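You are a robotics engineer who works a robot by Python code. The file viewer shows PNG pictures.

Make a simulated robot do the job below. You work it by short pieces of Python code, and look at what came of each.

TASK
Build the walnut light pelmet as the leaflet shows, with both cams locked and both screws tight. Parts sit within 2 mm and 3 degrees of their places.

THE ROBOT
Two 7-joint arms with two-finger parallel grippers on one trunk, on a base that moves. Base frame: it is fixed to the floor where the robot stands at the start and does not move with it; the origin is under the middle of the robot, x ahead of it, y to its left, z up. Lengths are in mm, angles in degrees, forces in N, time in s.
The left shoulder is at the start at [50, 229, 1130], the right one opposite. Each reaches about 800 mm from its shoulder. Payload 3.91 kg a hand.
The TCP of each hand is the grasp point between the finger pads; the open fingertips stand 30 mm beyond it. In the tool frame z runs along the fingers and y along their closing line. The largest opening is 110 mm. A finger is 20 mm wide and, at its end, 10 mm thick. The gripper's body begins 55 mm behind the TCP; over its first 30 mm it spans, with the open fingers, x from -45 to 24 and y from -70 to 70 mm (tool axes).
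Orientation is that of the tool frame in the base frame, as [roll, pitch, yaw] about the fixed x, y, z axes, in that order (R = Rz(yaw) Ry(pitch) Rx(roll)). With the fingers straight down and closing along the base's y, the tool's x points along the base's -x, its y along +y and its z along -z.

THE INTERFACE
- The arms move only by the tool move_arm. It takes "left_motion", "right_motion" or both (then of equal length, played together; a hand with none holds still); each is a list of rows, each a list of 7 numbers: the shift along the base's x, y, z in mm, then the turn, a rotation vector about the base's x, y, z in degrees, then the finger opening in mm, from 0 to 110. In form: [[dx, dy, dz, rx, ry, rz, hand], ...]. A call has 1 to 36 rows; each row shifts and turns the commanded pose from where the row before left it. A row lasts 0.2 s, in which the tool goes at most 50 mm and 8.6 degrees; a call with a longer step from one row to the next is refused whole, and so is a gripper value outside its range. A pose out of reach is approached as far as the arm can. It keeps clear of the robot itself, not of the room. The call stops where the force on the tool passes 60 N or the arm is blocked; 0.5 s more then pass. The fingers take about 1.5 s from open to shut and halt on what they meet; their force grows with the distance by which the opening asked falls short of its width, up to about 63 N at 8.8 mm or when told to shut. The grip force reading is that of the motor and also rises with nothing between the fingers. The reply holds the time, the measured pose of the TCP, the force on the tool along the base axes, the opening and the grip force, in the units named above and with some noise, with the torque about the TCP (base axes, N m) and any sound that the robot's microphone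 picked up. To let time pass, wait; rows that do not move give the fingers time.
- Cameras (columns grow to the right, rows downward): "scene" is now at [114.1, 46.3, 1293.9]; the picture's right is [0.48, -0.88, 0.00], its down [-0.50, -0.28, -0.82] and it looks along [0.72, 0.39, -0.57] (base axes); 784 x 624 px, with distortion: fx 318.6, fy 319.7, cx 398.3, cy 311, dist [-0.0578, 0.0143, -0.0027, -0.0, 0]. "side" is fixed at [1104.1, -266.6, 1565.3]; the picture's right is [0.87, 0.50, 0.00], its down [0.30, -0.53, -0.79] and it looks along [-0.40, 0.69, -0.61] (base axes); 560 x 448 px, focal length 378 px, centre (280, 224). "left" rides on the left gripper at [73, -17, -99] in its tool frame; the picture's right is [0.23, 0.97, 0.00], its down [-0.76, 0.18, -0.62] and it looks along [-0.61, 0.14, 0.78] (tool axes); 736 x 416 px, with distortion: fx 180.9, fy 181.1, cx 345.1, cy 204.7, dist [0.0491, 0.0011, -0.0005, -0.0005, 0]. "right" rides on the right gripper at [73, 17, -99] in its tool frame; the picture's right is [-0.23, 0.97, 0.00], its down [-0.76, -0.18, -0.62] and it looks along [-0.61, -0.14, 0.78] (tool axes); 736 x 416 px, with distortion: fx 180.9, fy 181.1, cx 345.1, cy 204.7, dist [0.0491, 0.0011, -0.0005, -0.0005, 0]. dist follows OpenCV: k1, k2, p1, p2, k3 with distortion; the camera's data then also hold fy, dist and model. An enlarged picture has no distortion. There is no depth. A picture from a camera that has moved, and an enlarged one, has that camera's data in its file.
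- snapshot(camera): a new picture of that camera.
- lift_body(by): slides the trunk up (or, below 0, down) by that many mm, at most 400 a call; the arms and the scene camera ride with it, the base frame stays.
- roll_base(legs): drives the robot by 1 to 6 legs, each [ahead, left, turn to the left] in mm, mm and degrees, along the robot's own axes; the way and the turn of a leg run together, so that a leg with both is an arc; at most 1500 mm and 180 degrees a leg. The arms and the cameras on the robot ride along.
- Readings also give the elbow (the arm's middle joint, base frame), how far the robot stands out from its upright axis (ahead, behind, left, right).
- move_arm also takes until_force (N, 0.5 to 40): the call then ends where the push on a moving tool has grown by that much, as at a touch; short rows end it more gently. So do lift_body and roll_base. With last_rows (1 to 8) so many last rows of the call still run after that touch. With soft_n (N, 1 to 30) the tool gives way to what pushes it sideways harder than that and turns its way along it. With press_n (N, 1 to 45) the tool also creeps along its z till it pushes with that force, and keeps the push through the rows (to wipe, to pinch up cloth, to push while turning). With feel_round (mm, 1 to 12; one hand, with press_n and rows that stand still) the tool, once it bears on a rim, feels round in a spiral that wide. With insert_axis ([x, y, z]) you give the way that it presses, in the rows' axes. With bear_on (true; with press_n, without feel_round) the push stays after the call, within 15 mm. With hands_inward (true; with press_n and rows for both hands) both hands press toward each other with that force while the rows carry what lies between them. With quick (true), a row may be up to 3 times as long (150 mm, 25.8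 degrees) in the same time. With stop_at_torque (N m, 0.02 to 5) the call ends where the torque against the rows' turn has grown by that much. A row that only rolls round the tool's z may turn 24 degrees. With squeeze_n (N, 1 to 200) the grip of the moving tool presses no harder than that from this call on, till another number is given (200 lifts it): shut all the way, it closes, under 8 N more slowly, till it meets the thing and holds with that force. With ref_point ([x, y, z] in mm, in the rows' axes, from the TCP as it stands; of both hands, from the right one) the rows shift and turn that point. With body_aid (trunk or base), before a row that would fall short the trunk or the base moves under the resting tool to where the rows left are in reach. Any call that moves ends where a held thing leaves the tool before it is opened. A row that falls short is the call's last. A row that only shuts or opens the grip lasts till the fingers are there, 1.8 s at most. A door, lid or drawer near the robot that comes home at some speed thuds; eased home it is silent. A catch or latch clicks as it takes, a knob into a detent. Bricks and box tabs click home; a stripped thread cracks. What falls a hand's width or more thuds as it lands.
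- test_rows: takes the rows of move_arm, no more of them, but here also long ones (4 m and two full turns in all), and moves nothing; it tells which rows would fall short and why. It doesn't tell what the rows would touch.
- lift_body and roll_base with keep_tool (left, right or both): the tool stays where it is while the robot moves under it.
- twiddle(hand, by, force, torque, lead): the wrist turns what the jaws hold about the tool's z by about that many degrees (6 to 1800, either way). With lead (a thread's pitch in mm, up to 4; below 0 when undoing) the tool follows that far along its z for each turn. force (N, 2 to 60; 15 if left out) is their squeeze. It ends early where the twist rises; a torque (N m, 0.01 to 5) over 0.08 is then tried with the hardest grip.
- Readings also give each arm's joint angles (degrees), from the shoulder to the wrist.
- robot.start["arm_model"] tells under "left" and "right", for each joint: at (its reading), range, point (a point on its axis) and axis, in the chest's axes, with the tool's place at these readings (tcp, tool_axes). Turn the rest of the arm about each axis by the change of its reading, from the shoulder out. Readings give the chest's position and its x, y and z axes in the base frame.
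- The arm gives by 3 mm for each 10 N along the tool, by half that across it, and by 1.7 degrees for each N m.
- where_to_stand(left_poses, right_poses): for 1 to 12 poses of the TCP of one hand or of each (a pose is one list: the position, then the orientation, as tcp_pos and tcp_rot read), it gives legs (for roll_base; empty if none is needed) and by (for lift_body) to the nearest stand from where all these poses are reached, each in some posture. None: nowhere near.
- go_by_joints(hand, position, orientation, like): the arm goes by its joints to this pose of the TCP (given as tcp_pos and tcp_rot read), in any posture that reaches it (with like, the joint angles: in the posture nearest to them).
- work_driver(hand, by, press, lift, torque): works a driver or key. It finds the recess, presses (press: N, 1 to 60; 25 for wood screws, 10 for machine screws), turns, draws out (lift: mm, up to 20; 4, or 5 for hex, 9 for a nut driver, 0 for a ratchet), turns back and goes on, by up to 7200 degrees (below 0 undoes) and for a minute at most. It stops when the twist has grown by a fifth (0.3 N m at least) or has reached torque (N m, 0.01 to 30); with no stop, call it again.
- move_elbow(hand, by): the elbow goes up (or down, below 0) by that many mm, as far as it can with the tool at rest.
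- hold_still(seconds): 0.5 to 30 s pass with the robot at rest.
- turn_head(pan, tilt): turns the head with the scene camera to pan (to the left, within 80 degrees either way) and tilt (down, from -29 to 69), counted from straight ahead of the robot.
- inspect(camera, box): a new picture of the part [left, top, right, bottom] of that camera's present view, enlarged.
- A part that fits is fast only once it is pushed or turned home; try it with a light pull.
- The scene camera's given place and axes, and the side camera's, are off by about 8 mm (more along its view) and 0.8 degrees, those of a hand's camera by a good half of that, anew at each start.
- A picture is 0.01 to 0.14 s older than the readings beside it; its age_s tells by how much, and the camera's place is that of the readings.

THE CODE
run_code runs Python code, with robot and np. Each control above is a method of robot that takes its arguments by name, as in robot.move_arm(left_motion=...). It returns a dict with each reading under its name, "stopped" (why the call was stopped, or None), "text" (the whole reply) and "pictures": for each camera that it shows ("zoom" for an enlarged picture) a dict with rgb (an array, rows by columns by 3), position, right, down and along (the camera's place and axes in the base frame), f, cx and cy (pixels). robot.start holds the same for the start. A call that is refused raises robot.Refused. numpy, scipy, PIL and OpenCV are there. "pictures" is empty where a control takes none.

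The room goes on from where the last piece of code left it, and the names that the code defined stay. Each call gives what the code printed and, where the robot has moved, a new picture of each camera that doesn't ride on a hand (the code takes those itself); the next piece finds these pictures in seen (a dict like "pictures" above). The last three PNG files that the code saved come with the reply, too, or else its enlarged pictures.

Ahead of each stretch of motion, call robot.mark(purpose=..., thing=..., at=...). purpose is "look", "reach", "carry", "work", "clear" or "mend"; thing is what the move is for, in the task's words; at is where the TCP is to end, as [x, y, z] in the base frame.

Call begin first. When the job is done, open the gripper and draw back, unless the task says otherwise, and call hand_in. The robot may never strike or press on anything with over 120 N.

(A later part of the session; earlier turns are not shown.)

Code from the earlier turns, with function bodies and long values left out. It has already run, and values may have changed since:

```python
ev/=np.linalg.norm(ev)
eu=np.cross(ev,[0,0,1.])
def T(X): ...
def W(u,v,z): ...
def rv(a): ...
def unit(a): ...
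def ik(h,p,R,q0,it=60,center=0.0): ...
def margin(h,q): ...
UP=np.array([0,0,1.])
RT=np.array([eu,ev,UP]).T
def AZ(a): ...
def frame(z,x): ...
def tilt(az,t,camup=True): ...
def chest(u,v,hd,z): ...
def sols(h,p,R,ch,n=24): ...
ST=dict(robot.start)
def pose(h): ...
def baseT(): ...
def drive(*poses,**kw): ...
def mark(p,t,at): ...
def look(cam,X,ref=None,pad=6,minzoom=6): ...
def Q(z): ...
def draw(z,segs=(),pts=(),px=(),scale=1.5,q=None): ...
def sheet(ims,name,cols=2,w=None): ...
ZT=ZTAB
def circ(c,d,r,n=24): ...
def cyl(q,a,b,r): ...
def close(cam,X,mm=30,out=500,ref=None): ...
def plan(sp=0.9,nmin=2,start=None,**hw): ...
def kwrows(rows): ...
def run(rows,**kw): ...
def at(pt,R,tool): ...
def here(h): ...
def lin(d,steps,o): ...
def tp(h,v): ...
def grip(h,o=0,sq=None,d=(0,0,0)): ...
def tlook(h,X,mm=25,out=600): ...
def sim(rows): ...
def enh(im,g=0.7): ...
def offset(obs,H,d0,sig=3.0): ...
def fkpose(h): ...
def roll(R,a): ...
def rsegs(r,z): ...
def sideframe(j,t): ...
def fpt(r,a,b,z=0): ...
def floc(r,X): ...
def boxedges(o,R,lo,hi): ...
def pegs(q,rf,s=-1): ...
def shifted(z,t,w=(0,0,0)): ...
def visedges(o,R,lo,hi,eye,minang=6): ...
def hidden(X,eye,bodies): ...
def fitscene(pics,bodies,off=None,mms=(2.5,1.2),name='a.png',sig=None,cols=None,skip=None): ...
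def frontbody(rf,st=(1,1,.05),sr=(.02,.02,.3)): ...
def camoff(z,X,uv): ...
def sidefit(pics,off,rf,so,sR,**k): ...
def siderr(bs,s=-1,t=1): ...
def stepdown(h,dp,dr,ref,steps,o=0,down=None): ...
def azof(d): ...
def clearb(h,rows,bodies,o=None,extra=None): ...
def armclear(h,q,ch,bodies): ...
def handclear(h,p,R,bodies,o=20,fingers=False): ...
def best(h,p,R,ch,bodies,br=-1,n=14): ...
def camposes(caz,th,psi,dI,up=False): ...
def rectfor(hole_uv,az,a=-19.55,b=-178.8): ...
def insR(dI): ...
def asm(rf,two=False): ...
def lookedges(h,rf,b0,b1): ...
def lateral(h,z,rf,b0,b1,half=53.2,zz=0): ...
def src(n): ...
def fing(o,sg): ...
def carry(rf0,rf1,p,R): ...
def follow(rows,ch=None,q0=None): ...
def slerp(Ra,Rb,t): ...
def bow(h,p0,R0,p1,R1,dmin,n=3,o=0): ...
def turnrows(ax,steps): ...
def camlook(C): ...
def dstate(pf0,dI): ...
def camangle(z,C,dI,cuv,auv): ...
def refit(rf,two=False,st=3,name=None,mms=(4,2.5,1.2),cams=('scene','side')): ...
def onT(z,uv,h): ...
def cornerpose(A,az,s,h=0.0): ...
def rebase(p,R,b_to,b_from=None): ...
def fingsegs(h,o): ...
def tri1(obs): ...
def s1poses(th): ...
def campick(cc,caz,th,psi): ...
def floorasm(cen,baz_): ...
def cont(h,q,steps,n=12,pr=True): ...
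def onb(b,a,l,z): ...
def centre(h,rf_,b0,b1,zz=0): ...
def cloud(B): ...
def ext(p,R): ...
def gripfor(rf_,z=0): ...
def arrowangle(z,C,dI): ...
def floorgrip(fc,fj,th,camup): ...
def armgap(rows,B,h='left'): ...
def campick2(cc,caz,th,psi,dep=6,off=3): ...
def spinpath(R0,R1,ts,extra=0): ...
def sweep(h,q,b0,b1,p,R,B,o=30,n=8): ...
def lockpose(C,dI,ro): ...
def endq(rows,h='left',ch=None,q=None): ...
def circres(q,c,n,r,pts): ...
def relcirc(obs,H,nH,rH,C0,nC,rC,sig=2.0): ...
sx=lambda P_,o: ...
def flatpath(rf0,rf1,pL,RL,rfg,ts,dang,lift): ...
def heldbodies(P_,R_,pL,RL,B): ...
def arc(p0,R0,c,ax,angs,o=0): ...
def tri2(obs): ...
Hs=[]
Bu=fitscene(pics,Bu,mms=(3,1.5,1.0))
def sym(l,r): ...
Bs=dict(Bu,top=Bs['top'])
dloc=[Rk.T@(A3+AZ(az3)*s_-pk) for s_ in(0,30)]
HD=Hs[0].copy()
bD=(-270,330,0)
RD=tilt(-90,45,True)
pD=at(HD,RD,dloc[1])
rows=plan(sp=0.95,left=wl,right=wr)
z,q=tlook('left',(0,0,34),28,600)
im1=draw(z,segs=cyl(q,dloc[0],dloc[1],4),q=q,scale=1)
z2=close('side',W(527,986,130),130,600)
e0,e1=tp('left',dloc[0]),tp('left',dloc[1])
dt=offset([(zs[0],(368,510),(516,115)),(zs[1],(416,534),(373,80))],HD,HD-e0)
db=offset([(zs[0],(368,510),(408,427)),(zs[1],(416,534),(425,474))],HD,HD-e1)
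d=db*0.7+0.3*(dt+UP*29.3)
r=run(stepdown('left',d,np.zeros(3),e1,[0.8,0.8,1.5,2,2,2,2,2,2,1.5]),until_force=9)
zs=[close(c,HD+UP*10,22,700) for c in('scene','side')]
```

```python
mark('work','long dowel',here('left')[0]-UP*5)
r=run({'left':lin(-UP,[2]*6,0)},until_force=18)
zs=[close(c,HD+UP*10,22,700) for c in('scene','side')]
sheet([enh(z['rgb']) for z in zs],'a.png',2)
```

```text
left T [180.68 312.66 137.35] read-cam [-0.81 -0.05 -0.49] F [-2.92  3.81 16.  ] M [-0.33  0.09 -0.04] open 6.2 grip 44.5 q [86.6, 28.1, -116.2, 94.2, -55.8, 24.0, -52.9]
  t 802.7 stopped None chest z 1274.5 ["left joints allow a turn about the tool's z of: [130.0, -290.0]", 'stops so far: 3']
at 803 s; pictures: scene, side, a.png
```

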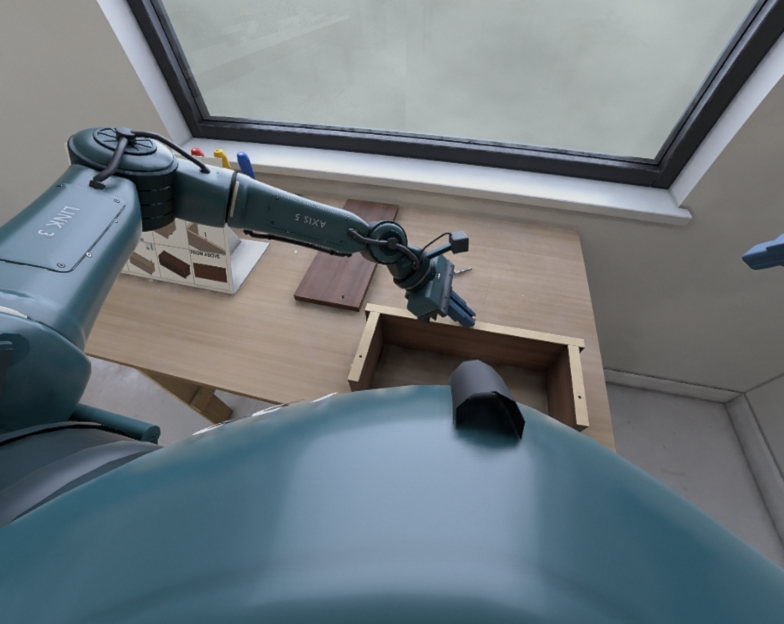

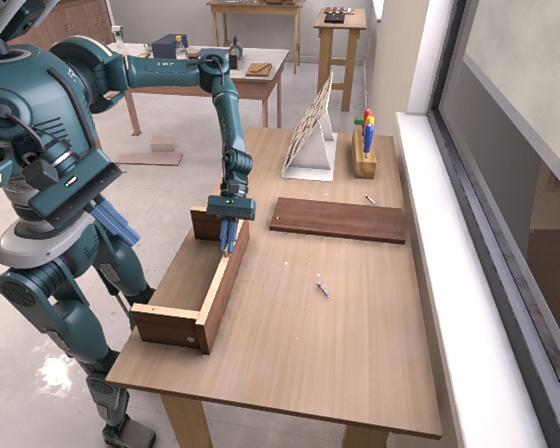

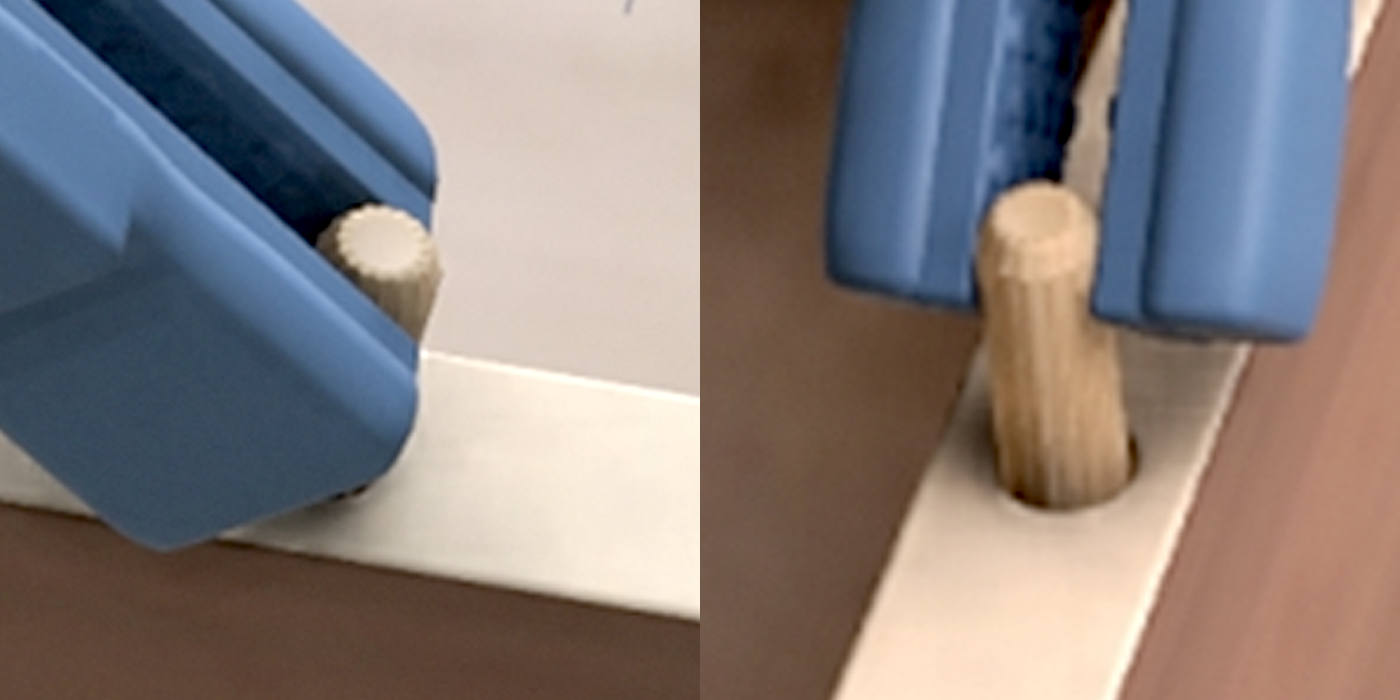

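```python
top,e=tri2([(zs[0],(383,243)),(zs[1],(340,214))]); print(T(top),e)
r=run({'left':np.array([[0,0,4,0,0,0,0],[0,0,4.5,0,0,0,0]],float)})
r=grip('left',18)
p,R=here('left'); Rv=frame(-UP,AZ(-70)); pv=at(top+UP*7,Rv,(0,0,30))
rows=plan(sp=0.85,left=[(p+UP*26,slerp(R,Rv,0.15),18),(pv+UP*4,slerp(R,Rv,0.7),18),(pv,Rv,18)]); rows['left'][:,6]=18; rows['left'][-1,6]=0
print([round(float(min((P_+R_@np.array([x,0,30]))[2] for x in(-10,10))-top[2]),1) for P_,R_ in sim(rows)['left']])
r=run(rows)
zs=[close(c,HD+UP*18,28,700) for c in('scene','side')]
sheet([enh(draw(z,segs=fingsegs('left',0),pts=[top],scale=1)) for z in zs],'a.png',2)
```

```text
[181.48 286.92 127.82] [0.16, 0.16]
  left T [180.67 311.45 135.69] read-cam [-1.    0.91  1.46] F [-0.14 -0.37 -0.6 ] M [-0.04 -0.02 -0.01] open 6.2 grip 44.4 q [87.4, 27.9, -116.9, 94.6, -56.1, 24.0, -51.7]
  t 803.4 stopped None chest z 1274.3 ["left joints allow a turn about the tool's z of: [130.0, -290.0]", 'stops so far: 3']
  left T [180.66 311.56 135.78] read-cam [-1.04  0.93  1.48] F [-0.31  0.87  0.4 ] M [-0.   -0.01  0.  ] open 18.4 grip 0.1 q [87.5, 27.8, -116.9, 94.6, -56.1, 24.0, -51.6]
  t 804.0 stopped None chest z 1274.5 ['left_mean force: [0.15, -0.3, -0.22]', 'right_mean force: [0.36, -0.17, -0.16]', "left joints allow a turn about the tool's z of: [130.0, -290.0]", 'stops so far: 3']
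[-15.9, -2.9, 4.7, 5.8, 7.1, 8.5, 8.5, 7.6, 7.1, 7.0]
  left T [182.83 287.58 166.04] read-cam [-0.69 -1.81  0.62] F [-0.65 -0.29  0.4 ] M [-0.04  0.04 -0.01] open 0.2 grip 16.4 q [108.5, -4.2, -129.4, 81.7, -60.7, 55.4, -0.2]
  t 806.6 stopped None chest z 1272.2 ["left joints allow a turn about the tool's z of: [170.0, -180.0]", 'stops so far: 3']
at 807 s; pictures: scene, side, a.png
```

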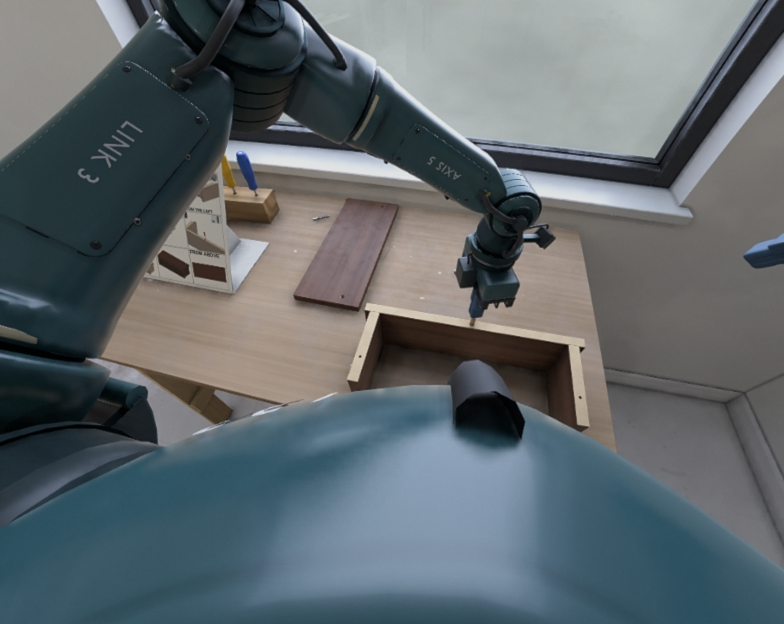

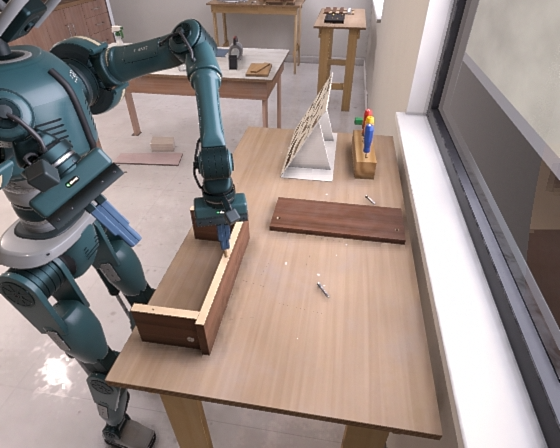

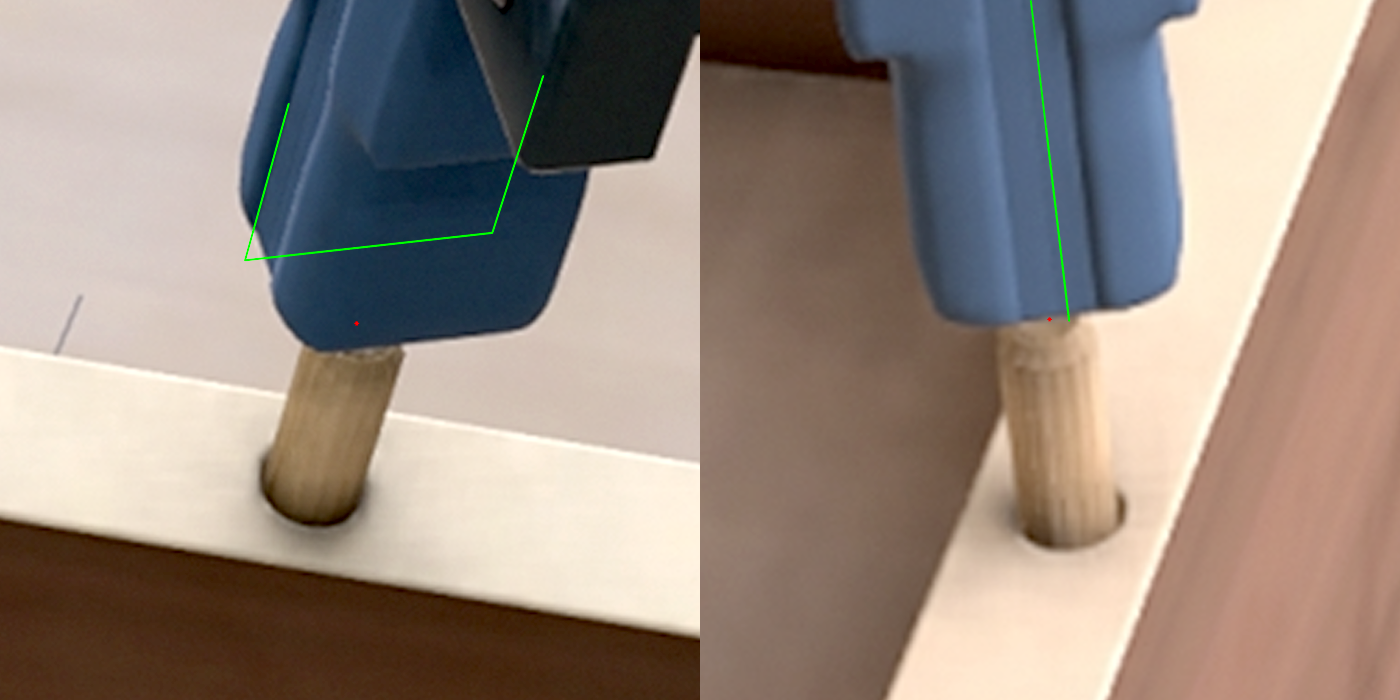

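```python
r=run({'left':lin(-UP,[3,4,4,4,4,4,4,4,4,3],0)},until_force=32)
p,R=here('left'); print('tip above edge',T(p)[2]-30-106.7)
zs=[close(c,HD+UP*12,28,700) for c in('scene','side')]
sheet([enh(z['rgb']) for z in zs],'a.png',2)
```

```text
left T [183.78 287.77 149.7 ] read-cam [-0.74 -2.44 -0.35] F [0.93 0.18 0.8 ] M [-0.01 -0.04 -0.04] open 0.2 grip 16.9 q [104.6, -3.4, -127.5, 80.3, -65.2, 56.6, 1.0]
  t 809.0 stopped stopped in row 9 (left hand): the force on the tool changed by as much as was asked; the commanded pose now lies on the row's line, as far along as the tool got chest z 1272.0 ["left joints allow a turn about the tool's z of: [170.0, -180.0]", 'stops so far: 3', "stopped in row 9 (left hand): the force on the tool changed by as much as was asked; the commanded pose now lies on the row's line, as far along as the tool got"]
tip above edge 13.004523807236566
at 809 s; pictures: scene, side, a.png
```

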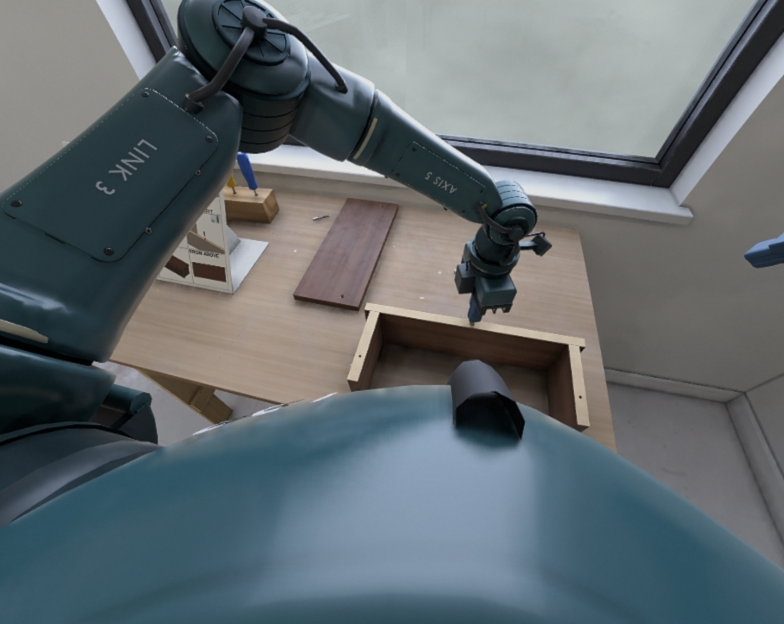

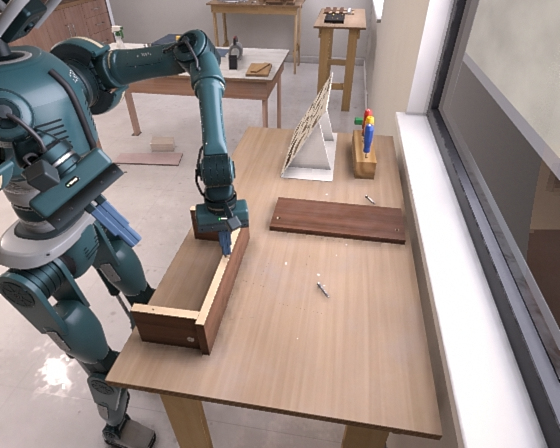

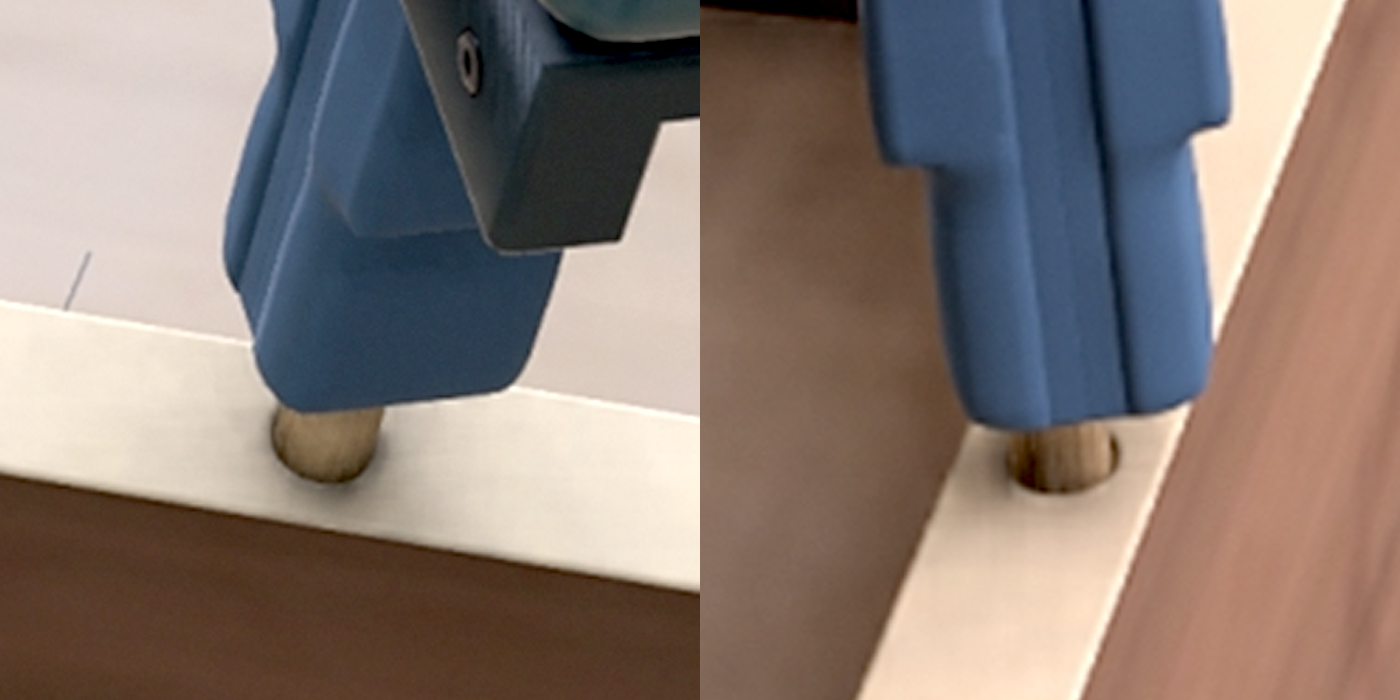

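```python
z0=(fkpose('left')[0][2]+pose('left')[0][2]+here('left')[0][2])/3
r=run({'left':np.zeros((9,7))},press_n=45,insert_axis=[0,0,-1])
print('sank',z0-(fkpose('left')[0][2]+pose('left')[0][2]+here('left')[0][2])/3)
zs2=[close(c,HD+UP*12,28,700) for c in('scene','side')]
sheet([enh(z['rgb']) for z in zs2],'a.png',2)
```

```text
left T [182.67 287.69 145.2 ] read-cam [ 0.26 -1.25  1.25] F [-3.47  6.28 44.7 ] M [ 0.21  0.2  -0.06] open 0.2 grip 16.8 q [103.9, -3.5, -127.8, 79.9, -66.0, 55.9, 1.3]
  t 811.0 stopped None chest z 1273.0 ['left_mean force: [-3.32, 2.82, 33.38]', 'right_mean force: [-0.04, 0.19, 0.13]', "left joints allow a turn about the tool's z of: [170.0, -180.0]", 'stops so far: 3']
sank 3.4723555947900877
at 811 s; pictures: scene, side, a.png
```

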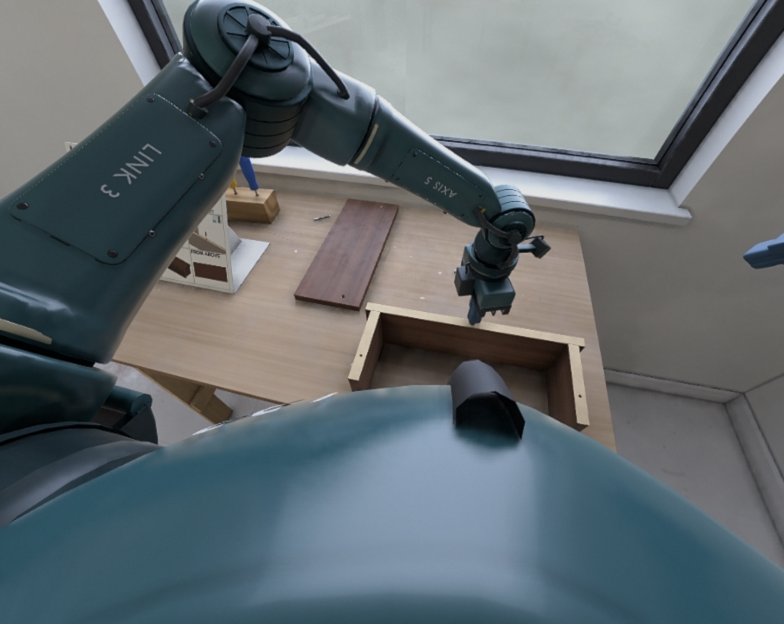

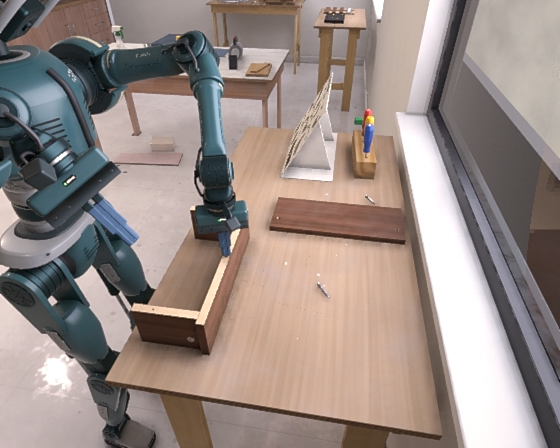

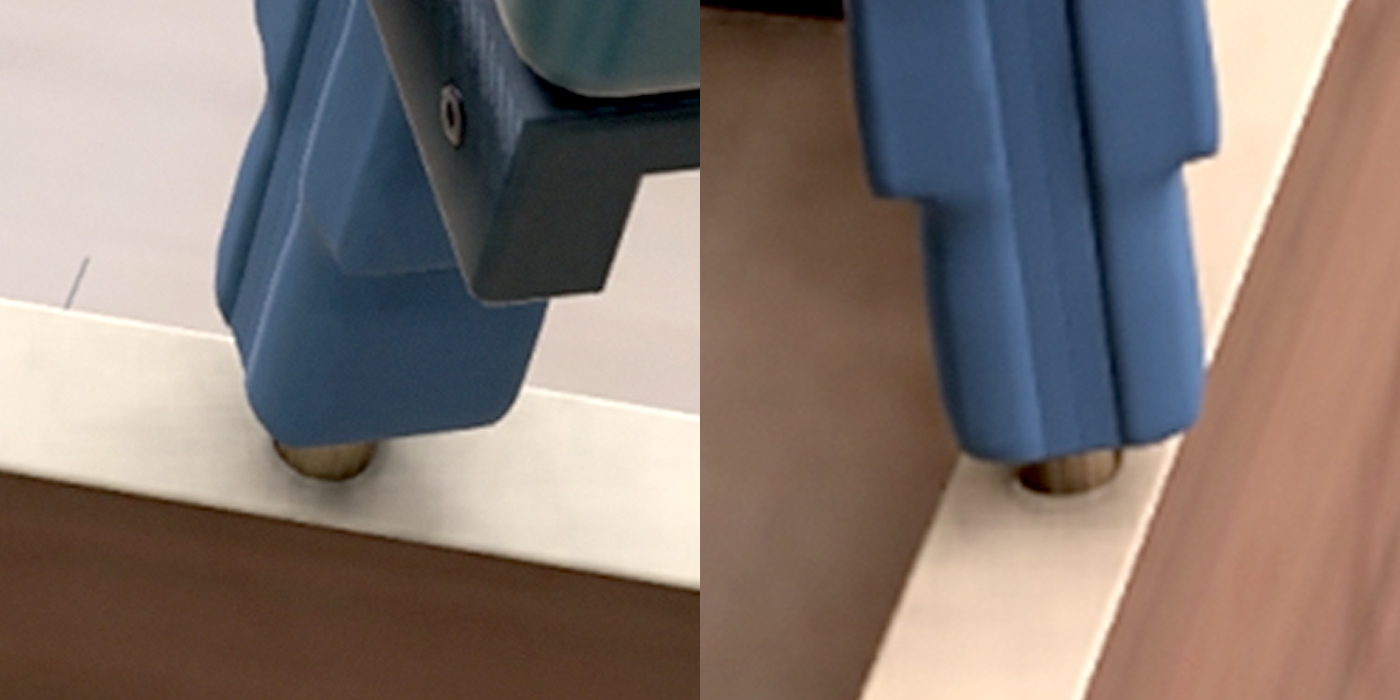

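```python
tb=dict(Bs['top'],st=np.array([3,3,.2]),sr=np.array([.1,.1,1.5]),lo=(-199.5,-80,0),hi=(199.5,80,17.6))
tb['R']=rv(UP*-0.66)@RT
pics=[look(c,cloud({'t':tb})) for c in('scene','side')]
tb=fitscene(pics,{'top':tb},mms=(4,2,1))['top']; Bs['top']=tb; print(T(tb['o']),azof(tb['R'][:,0]))
for X in(W(261.7,574.5,17.6),W(619.5,570.4,17.6)): print(tb['R'].T@(X-tb['o']))
def topgrip(tb,g=38,X0=-66,Y0=-49):
    zz=tb['R']@np.array([np.sin(np.radians(g)),np.cos(np.radians(g)),0]); R=frame(zz,np.cross(zz,UP)); return at(tb['o']+tb['R']@np.array([X0,Y0,8.8]),R,(0,0,30)),R
tbO=dict(tb,o=W(48,T(tb['o'])[1],0)); pT,RT_=topgrip(tbO); print('pick',T(pT),handclear('left',pT,RT_,dict(Bu,top=tbO),45))
fu=Bu['front']; nF=unit(np.cross(Hs[1]-Hs[2],UP)); print(azof(nF))
tbF=dict(tb,o=HD-nF*71.2,R=np.array([np.cross(nF,UP),nF,UP]).T); tbF['o'][2]=ZT+106.7; pP,RP=topgrip(tbF); print('place',T(pP),handclear('left',pP,RP,Bu,45,True))
p,R=here('left'); zc=ST['chest position'][2]; b=(*baseT(),zc)
Rd0=tilt(0,42,True); Rd1=tilt(0,25,True); pd0=at(W(425,607,17.6),Rd0,(-10,0,30)); pd1=at(W(32,607,17.6),Rd1,(-10,0,30))
for bB in[(-410,170,8,zc),(-420,260,5,zc),(-400,330,0,zc)]:
    print(bB); cont('left',ST['left_joint angles'],[(b,p,R),(b,pd0+UP*60,Rd0),(b,pd0,Rd0),(b,pd1,Rd1),(bB,*rebase(pd1+UP*50,Rd1,b[:3],bB[:3])),(bB,pT-RT_[:,2]*70+UP*70,slerp(Rd1,RT_,0.6)),(bB,pT-RT_[:,2]*60,RT_),(bB,pT,RT_),(bB,pT+UP*140,RT_),(bB,pP+UP*30,RP),(bB,pP,RP)])
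```

```text
edges 16 rms mm 0.42883128621188266
  top moved [-0.07 -0.81  0.17 -0.04 -0.05 -0.02] +- [0.28 0.38 0.21 0.06 0.04 0.04]
  cams [[0.2, -0.1, -0.0], [-0.0, 0.0, -0.2]]
[441.23 606.69   0.17] -0.6815508355720041
[-179.11  -34.33   17.57]
[178.71 -34.18  17.24]
pick [-37.34 535.07   8.77] 10.637402324167297
0.1934919869442959
place [ 37.11 370.84 115.5 ] 18.45364414432201
(-410, 170, 8, 1273.0)
   [  95.   28. -141.   66. -121.   19.   79.] e0.0 el [ 68. 688. 439.]
   [  84.   25. -139.   56. -127.   15.   83.] e0.0 el [ 71. 673. 389.]
   [   3.   74.  -52.  135. -164.   62.   72.] e0.0 el [-194.  848.  330.]
   [   6.   79.  -49.  143. -156.   65.   73.] e0.0 el [-414.  706.  363.]
   [  74.   35. -132.  121. -164.  110.   80.] e0.0 el [-170.  603.  346.]
   [  62.   14. -147.   87. -162.  115.   76.] e32.6 el [-144.  503.  274.]
   [  62.   17. -147.   82. -164.  115.   75.] e8.2 el [-148.  517.  278.]
   [  88.   30. -147.  115. -164.  115.   66.] e34.3 el [-141.  585.  407.]
   [  13.   49.  -47.  104. -157.  -14.  -71.] e0.0 el [-362.  634.  227.]
   [  13.   47.  -49.   98. -158.  -18.  -71.] e0.0 el [-360.  626.  217.]
(-420, 260, 5, 1273.0)
   [  95.   28. -141.   66. -121.   19.   79.] e0.0 el [ 68. 688. 439.]
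   [  84.   25. -139.   56. -127.   15.   83.] e0.0 el [ 71. 673. 389.]
   [   3.   74.  -52.  135. -164.   62.   72.] e0.0 el [-194.  848.  330.]
   [   6.   79.  -49.  143. -156.   65.   73.] e0.0 el [-396.  795.  363.]
   [  76.   16. -133.  116. -145.  115.   93.] e0.0 el [-108.  591.  346.]
   [  63.    0. -147.   82. -144.  115.   79.] e43.9 el [-122.  506.  275.]
   [  62.    7. -147.   79. -154.  115.   75.] e19.3 el [-127.  540.  274.]
   [  93.    8. -147.  112. -133.  115.   79.] e44.2 el [-85. 553. 430.]
   [ 108.   -8. -147.  120. -164.   85.   57.] e147.4 el [-90. 467. 510.]
   [ 103.   -7. -147.  116. -164.   84.   54.] e155.0 el [-85. 471. 485.]
(-400, 330, 0, 1273.0)
   [  95.   28. -141.   66. -121.   19.   79.] e0.0 el [ 68. 688. 439.]
   [  84.   25. -139.   56. -127.   15.   83.] e0.0 el [ 71. 673. 389.]
   [   3.   74.  -52.  135. -164.   62.   72.] e0.0 el [-194.  848.  330.]
   [   6.   79.  -49.  143. -156.   65.   73.] e0.0 el [-330.  861.  363.]
   [  78.    2. -136.  114. -126.  115.  108.] e0.0 el [-49. 555. 354.]
   [  64.   -8. -147.   83. -127.  115.   86.] e57.1 el [-82. 503. 285.]
   [  63.   -0. -147.   80. -138.  115.   81.] e41.5 el [-81. 546. 278.]
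   [  95.   -6. -147.  113. -110.  115.   93.] e43.8 el [-43. 514. 442.]
   [ 105.  -14. -147.  121. -164.   94.   62.] e119.9 el [-57. 475. 494.]
   [ 100.  -13. -147.  116. -164.   93.   59.] e128.9 el [-52. 479. 468.]
at 811 s; pictures: a.png
```

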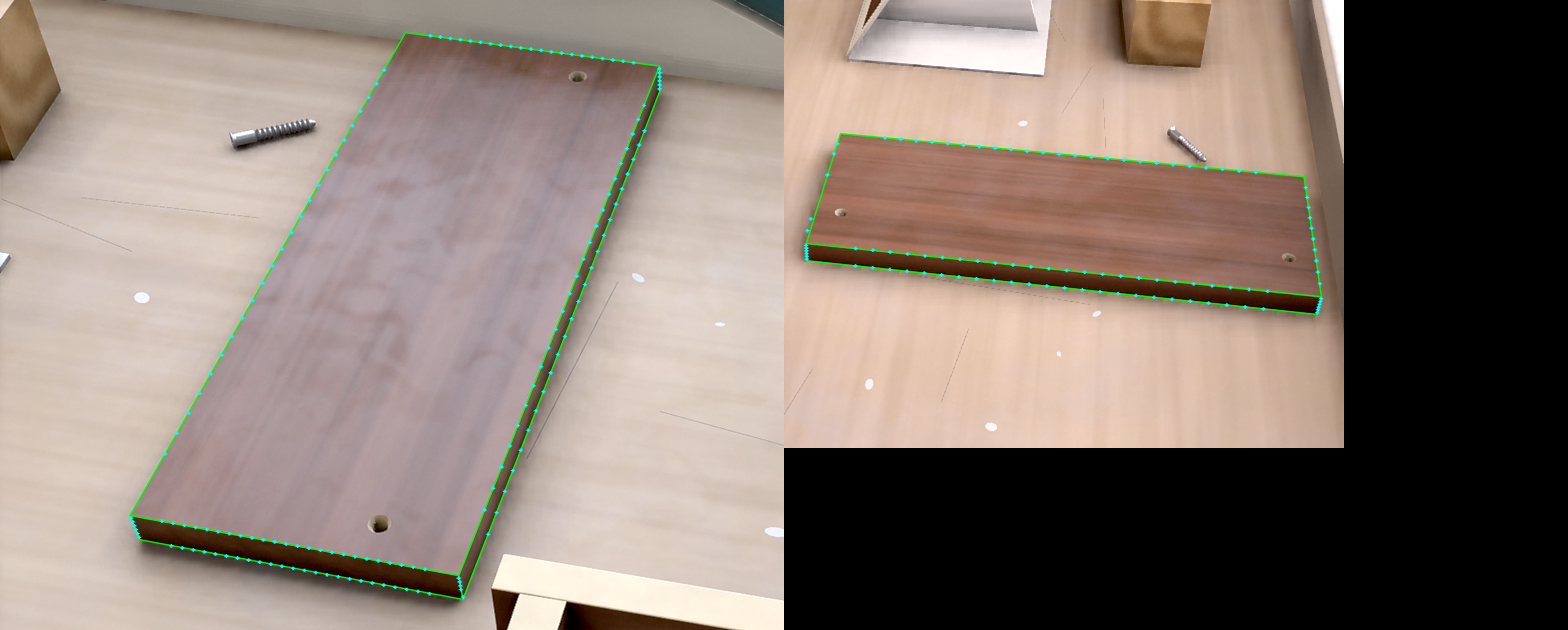

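```python
Rpr=tilt(25,35,True); ppr=at(W(165,285,125),Rpr,(-10,0,30))
for bB in[(-400,60,20),(-380,20,30),(-420,100,20),(-380,100,30),(-350,60,35)]:
    ch=chest(*bB,zc); print(bB)
    for nm,h,P_,R_ in[('pick','left',pT,RT_),('lift','left',pT+UP*140,RT_),('place','left',pP,RP),('press','right',ppr,Rpr)]:
        s=sols(h,P_,R_,ch,24); s=[x for x in s if x[1][1]<100]
        print('  ',nm,[('m%d'%m,np.round(q).astype(int).tolist()) for m,q,el in [next((x for x in s if np.sign(x[1][5])==br),(0,np.zeros(1),0)) for br in(1,-1)]])
```

```text
(-400, 60, 20)
   pick [('m47', [8, 25, -41, 73, 103, 64, 28]), ('m29', [29, 35, -81, 73, -51, -83, -142])]
   lift [('m36', [-4, 14, -12, 104, 110, 47, -10]), ('m15', [64, 48, -113, 104, -26, -100, -145])]
   place [('m46', [39, 47, -74, 81, 18, 34, 126]), ('m44', [10, 21, -12, 81, 115, -50, -4])]
   press [('m22', [70, 8, -84, 73, -141, 71, 65]), ('m31', [76, 8, -92, 73, 45, -67, -110])]
(-380, 20, 30)
   pick [('m48', [21, 25, -58, 65, 109, 62, 33]), ('m30', [51, 27, -117, 65, -31, -84, -128])]
   lift [('m35', [4, 13, -16, 97, 112, 39, -11]), ('m24', [64, 43, -110, 97, -29, -88, -147])]
   place [('m40', [52, 39, -88, 70, 18, 43, 131]), ('m43', [21, 20, -23, 70, 120, -55, -7])]
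   press [('m27', [76, 16, -93, 80, -137, 72, 79]), ('m38', [73, 16, -88, 80, 40, -74, -104])]
(-420, 100, 20)
   pick [('m39', [8, 17, -37, 71, 98, 63, 24]), ('m18', [14, 23, -52, 71, -71, -72, -153])]
   lift [('m41', [6, 24, -33, 103, 115, 67, -4]), ('m12', [58, 42, -105, 103, -29, -102, -152])]
   place [('m59', [47, 43, -86, 81, 35, 32, 113]), ('m35', [63, 42, -111, 81, -119, -41, -82])]
   press [('m22', [68, 15, -80, 78, -142, 71, 62]), ('m37', [67, 15, -78, 78, 37, -71, -120])]
(-380, 100, 30)
   pick [('m42', [20, 22, -65, 71, 112, 72, 28]), ('m24', [43, 23, -106, 71, -39, -91, -139])]
   lift [('m39', [20, 31, -56, 102, 122, 75, 2]), ('m9', [73, 30, -125, 102, -18, -105, -141])]
   place [('m42', [59, 35, -104, 80, 46, 36, 107]), ('m40', [16, 17, -28, 80, 115, -45, -4])]
   press [('m15', [59, 29, -72, 97, -149, 82, 69]), ('m42', [84, 29, -105, 97, 46, -67, -93])]
(-350, 60, 35)
   pick [('m47', [22, 24, -67, 70, 112, 68, 31]), ('m28', [33, 26, -86, 70, -56, -77, -144])]
   lift [('m42', [6, 21, -34, 102, 114, 53, -6]), ('m15', [76, 31, -130, 102, -19, -99, -138])]
   place [('m41', [49, 36, -86, 77, 13, 36, 131]), ('m42', [19, 19, -30, 77, 120, -50, -6])]
   press [('m6', [50, 24, -61, 99, -158, 90, 67]), ('m23', [46, 22, -56, 99, 19, -92, -117])]
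at 811 s; pictures: none, as the robot has not moved
```

```python
def contm(h,q,steps,n=12):
    q=np.array(q,float); out=[]; em=0; mm=999
    for (b0_,p0,R0),(b1_,p1,R1) in zip(steps[:-1],steps[1:]):
        for t in np.linspace(0,1,n+1)[1:]:
            c,Rc=chest(*(np.array(b0_)*(1-t)+np.array(b1_)*t)); q,e=ik(h,Rc.T@(p0*(1-t)+p1*t-c),Rc.T@slerp(R0,R1,t),q); em=max(em,e); mm=min(mm,margin(h,q))
        out.append(np.round(q).astype(int).tolist())
    return out,round(em,1),round(mm)
bB=(-420,100,20,zc)
for az_ in(0,-15,-30):
  for t0,t1 in[(45,45),(57,57),(45,57)]:
    Rd0=tilt(az_,t0,True); Rd1=tilt(az_,t1,True); pd0=at(W(425,607,17.6),Rd0,(-10,0,30)); pd1=at(W(32,607,17.6),Rd1,(-10,0,30))
    for azm in(0,-25):
        Rm=roll(tilt(azm+20,85,True),45); pm=W(-60,400,190)
        o,e,m=contm('left',ST['left_joint angles'],[(b,p,R),(b,pd0+UP*60,Rd0),(b,pd0,Rd0),(b,pd1,Rd1),(b,*rebase(pm,Rm,bB[:3],b[:3])),(bB,pm,Rm),(bB,pT-RT_[:,2]*60,RT_),(bB,pT,RT_),(bB,pT+UP*140,RT_),(bB,pP,RP)])
        print(az_,t0,t1,azm,'e',e,'m',m,o[1][4:],o[2][3:],o[3][3:],o[6],o[8][4:])
```

```text
0 45 45 0 e 69.0 m 0 [-142, 18, 90] [134, -154, 56, -41] [126, -164, 21, -83] [1, -18, 16, 71, -152, -30, -133] [-99, 66, -172]
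0 45 45 -25 e 69.0 m 0 [-142, 18, 90] [134, -154, 56, -41] [125, -135, 27, -79] [2, -18, 17, 71, -152, -30, -133] [-99, 66, -172]
0 57 57 0 e 69.0 m 0 [-164, 32, 3] [129, -133, 40, -57] [126, -164, 21, -83] [1, -18, 16, 71, -152, -30, -133] [-99, 66, -172]
0 57 57 -25 e 69.0 m 0 [-164, 32, 3] [129, -133, 40, -57] [125, -130, 33, -89] [2, -18, 17, 71, -152, -30, -133] [-99, 66, -172]
0 45 57 0 e 69.0 m 0 [-142, 18, 90] [129, -133, 39, -56] [126, -164, 21, -83] [1, -18, 16, 71, -152, -30, -133] [-99, 66, -172]
0 45 57 -25 e 69.0 m 0 [-142, 18, 90] [129, -133, 39, -56] [125, -131, 32, -87] [2, -19, 18, 71, -155, -30, -131] [-99, 66, -172]
-15 45 45 0 e 69.0 m 0 [-107, 0, 50] [132, -164, 34, 16] [126, -164, 21, -83] [1, -18, 16, 71, -152, -30, -133] [-99, 66, -172]
-15 45 45 -25 e 69.0 m 0 [-107, 0, 50] [132, -164, 34, 16] [125, -164, 18, -39] [2, -18, 17, 71, -152, -30, -133] [-99, 66, -172]
-15 57 57 0 e 69.0 m 0 [-164, 7, 67] [126, -164, 14, 9] [126, -164, 21, -83] [1, -18, 16, 71, -152, -30, -133] [-99, 66, -172]
-15 57 57 -25 e 69.0 m 0 [-164, 7, 67] [126, -164, 14, 9] [125, -164, 18, -39] [2, -18, 17, 71, -152, -30, -133] [-99, 66, -172]
-15 45 57 0 e 69.0 m 0 [-107, 0, 50] [126, -164, 14, 9] [126, -164, 21, -83] [1, -18, 16, 71, -152, -30, -133] [-99, 66, -172]
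-15 45 57 -25 e 69.0 m 0 [-107, 0, 50] [126, -164, 14, 9] [125, -164, 18, -39] [2, -18, 17, 71, -152, -30, -133] [-99, 66, -172]
-30 45 45 0 e 0.0 m 0 [-51, 23, -49] [128, -44, -28, -73] [126, -31, -98, -105] [57, 22, -130, 71, -13, -99, -123] [-91, -61, -89]
-30 45 45 -25 e 0.0 m 0 [-51, 23, -49] [128, -44, -28, -73] [125, -53, -64, -97] [53, 24, -123, 71, -19, -98, -127] [-91, -61, -89]
-30 57 57 0 e 0.0 m 6 [-50, 21, -70] [122, -78, -34, -48] [126, -43, -82, -126] [38, 29, -96, 71, -40, -91, -140] [-113, -45, -84]
-30 57 57 -25 e 0.0 m 6 [-50, 21, -70] [122, -78, -34, -48] [125, -54, -47, -112] [36, 29, -92, 71, -43, -90, -142] [-116, -43, -83]
-30 45 57 0 e 0.0 m 0 [-51, 23, -49] [122, -76, -41, -45] [126, -33, -96, -108] [55, 23, -127, 71, -16, -99, -125] [-91, -61, -89]
-30 45 57 -25 e 0.0 m 0 [-51, 23, -49] [122, -76, -41, -45] [125, -53, -63, -98] [53, 25, -123, 71, -20, -98, -128] [-91, -61, -89]
at 811 s; pictures: none, as the robot has not moved
```

```python
Rd=tilt(-30,56,True); pd0=at(W(428,607,17.6),Rd,(-10,0,30)); pd1=at(W(36,607,17.6),Rd,(-10,0,30))
p,R=here('left'); pc_=p-UP*19
rows=plan(start={'left':(pc_,R)},left=[(p+UP*30,R,0),(W(290,470,160),slerp(R,Rd,0.55),40),(pd0+UP*50,Rd,60),(pd0+UP*12,Rd,60)])
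rs={'left':rows['left'].copy()}; rs['left'][0,2]-=19
clearb('left',rs,Bs); armgap(rs,Bs); follow(rs)
t=robot.test_rows(**kwrows({'left':np.vstack([rows['left'],lin(-UP,[12],60),lin(-eu,[39.2]*10,60)])}))['text']; print(t)
if t.startswith('every'):
    mark('reach','top board',pd0); r=run(rows)
    zs=[close(c,HD+UP*6,18,600) for c in('scene','side')]
    sheet([enh(draw(z,segs=cyl(Q(z),HD,HD+UP*10,4),scale=1)) for z in zs],'a.png',2)
```

```text
f-2 f21 f35 f34 f43 f58 f71 f80 f83 t80 t67 t56 t38 t18 t11
arm [176, 200, 214, 209, 201, 192, 180, 172, 168, 170, 152, 127, 110, 105, 101]
   left [ 103.   -4. -129.   79.  -67.   55.    1.] 0.0 el [ 83. 521. 488.]
   left [ 109.   10. -131.   90.  -72.   45.    6.] 0.0 el [ 74. 595. 523.]
   left [ 109.   26. -139.   93.  -84.   24.   12.] 0.0 el [ 53. 683. 510.]
   left [  94.   39. -131.   79.  -78.   10.   -5.] 0.0 el [ 30. 741. 439.]
   left [ 59.  39. -81.  50. -53.  19. -58.] 0.0 el [  1. 735. 306.]
   left [ 55.  35. -75.  44. -50.  21. -66.] 0.0 el [  2. 717. 286.]
every row is in reach
  left T [408.75 616.59  55.01] read-cam [-0.59 -0.22  0.15] F [ 0.88 -0.23 -0.2 ] M [ 0.02 -0.03 -0.01] open 59.5 grip 0.1 q [54.7, 35.9, -73.4, 45.9, -53.8, 21.8, -63.2]
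  t 814.5 stopped None chest z 1271.9 ["left joints allow a turn about the tool's z of: [110.0, -290.0]", 'stops so far: 3']
at 815 s; pictures: scene, side, a.png
```

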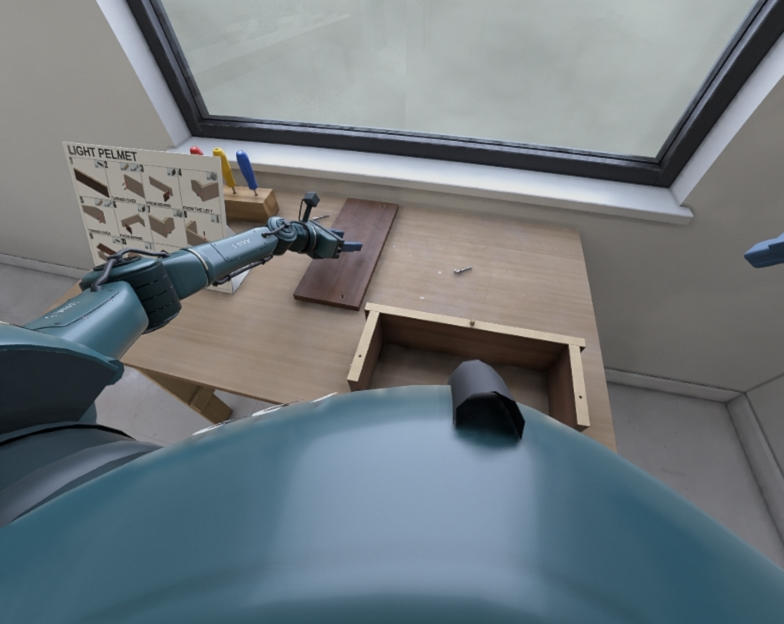

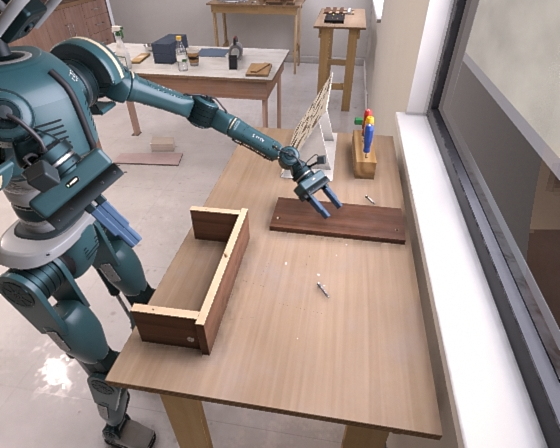

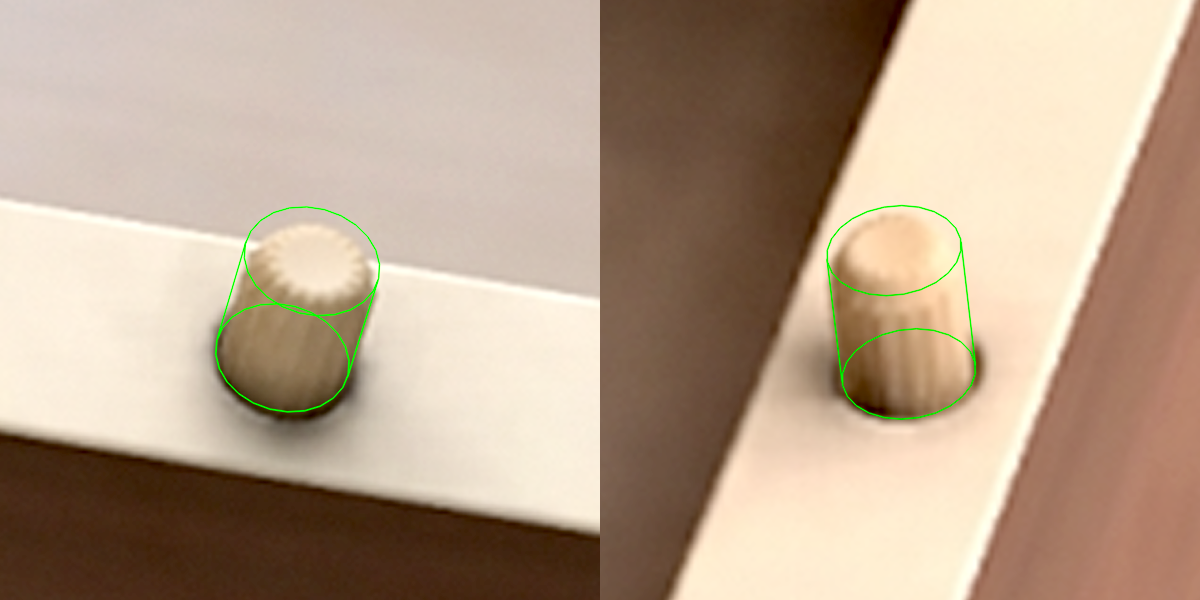

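```python
mark('work','top board',pd1)
r=run({'left':lin(-UP,[5,5,3,2],60)},until_force=4)
pa=here('left')[0]
r=run({'left':np.vstack([lin(-eu,[0,0,0],60),lin(-eu,[5,12,20,25,25,25,25,25,20,12,6],60)])},press_n=20,insert_axis=[0,0,-1])
mv=RT.T@(here('left')[0]-pa); print(mv)
tb1=dict(tb,o=tb['o']+eu*mv[0]+ev*mv[1],st=np.array([8,8,.2]),sr=np.array([.1,.1,4]))
pics=[look(c,cloud({'t':tb1}),pad=15) for c in('scene','side')]
tb1=fitscene(pics,{'top':tb1},mms=(8,4,1.5))['top']; print(T(tb1['o']),azof(tb1['R'][:,0]))
```

```text
left T [410.54 617.43  44.37] read-cam [-0.58 -2.51 -1.61] F [ 0.08 -0.35  0.1 ] M [0.01 0.04 0.  ] open 59.5 grip 0.1 q [53.3, 33.8, -70.7, 42.4, -52.8, 22.8, -67.2]
  t 816.0 stopped stopped in row 4 (left hand): the force on the tool changed by as much as was asked; the commanded pose now lies on the row's line, as far along as the tool got chest z 1271.9 ["left joints allow a turn about the tool's z of: [110.0, -290.0]", 'stops so far: 3', "stopped in row 4 (left hand): the force on the tool changed by as much as was asked; the commanded pose now lies on the row's line, as far along as the tool got"]
  left T [214.12 616.9   41.44] read-cam [ 0.14 -0.83  1.02] F [ 0.32  1.38 22.1 ] M [-0.3  -0.37  0.02] open 59.6 grip 0.0 q [49.1, 66.2, -94.9, 97.1, -56.8, -11.0, -52.8]
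  t 819.4 stopped None chest z 1271.3 ["left joints allow a turn about the tool's z of: [150.0, -360.0]", 'stops so far: 3']
[-196.42   -0.54   -2.93]
edges 6 rms mm 0.4211151095094041
  top moved [ 0.18  8.6   0.04  0.02 -0.03 -1.63] +- [8.   0.58 0.19 0.07 0.09 0.12]
  cams [[-0.0, -0.0, -0.4], [-0.0, -0.0, -0.0]]
[244.99 614.75   0.21] -2.307356370249221
at 819 s; pictures: scene, side, a.png
```

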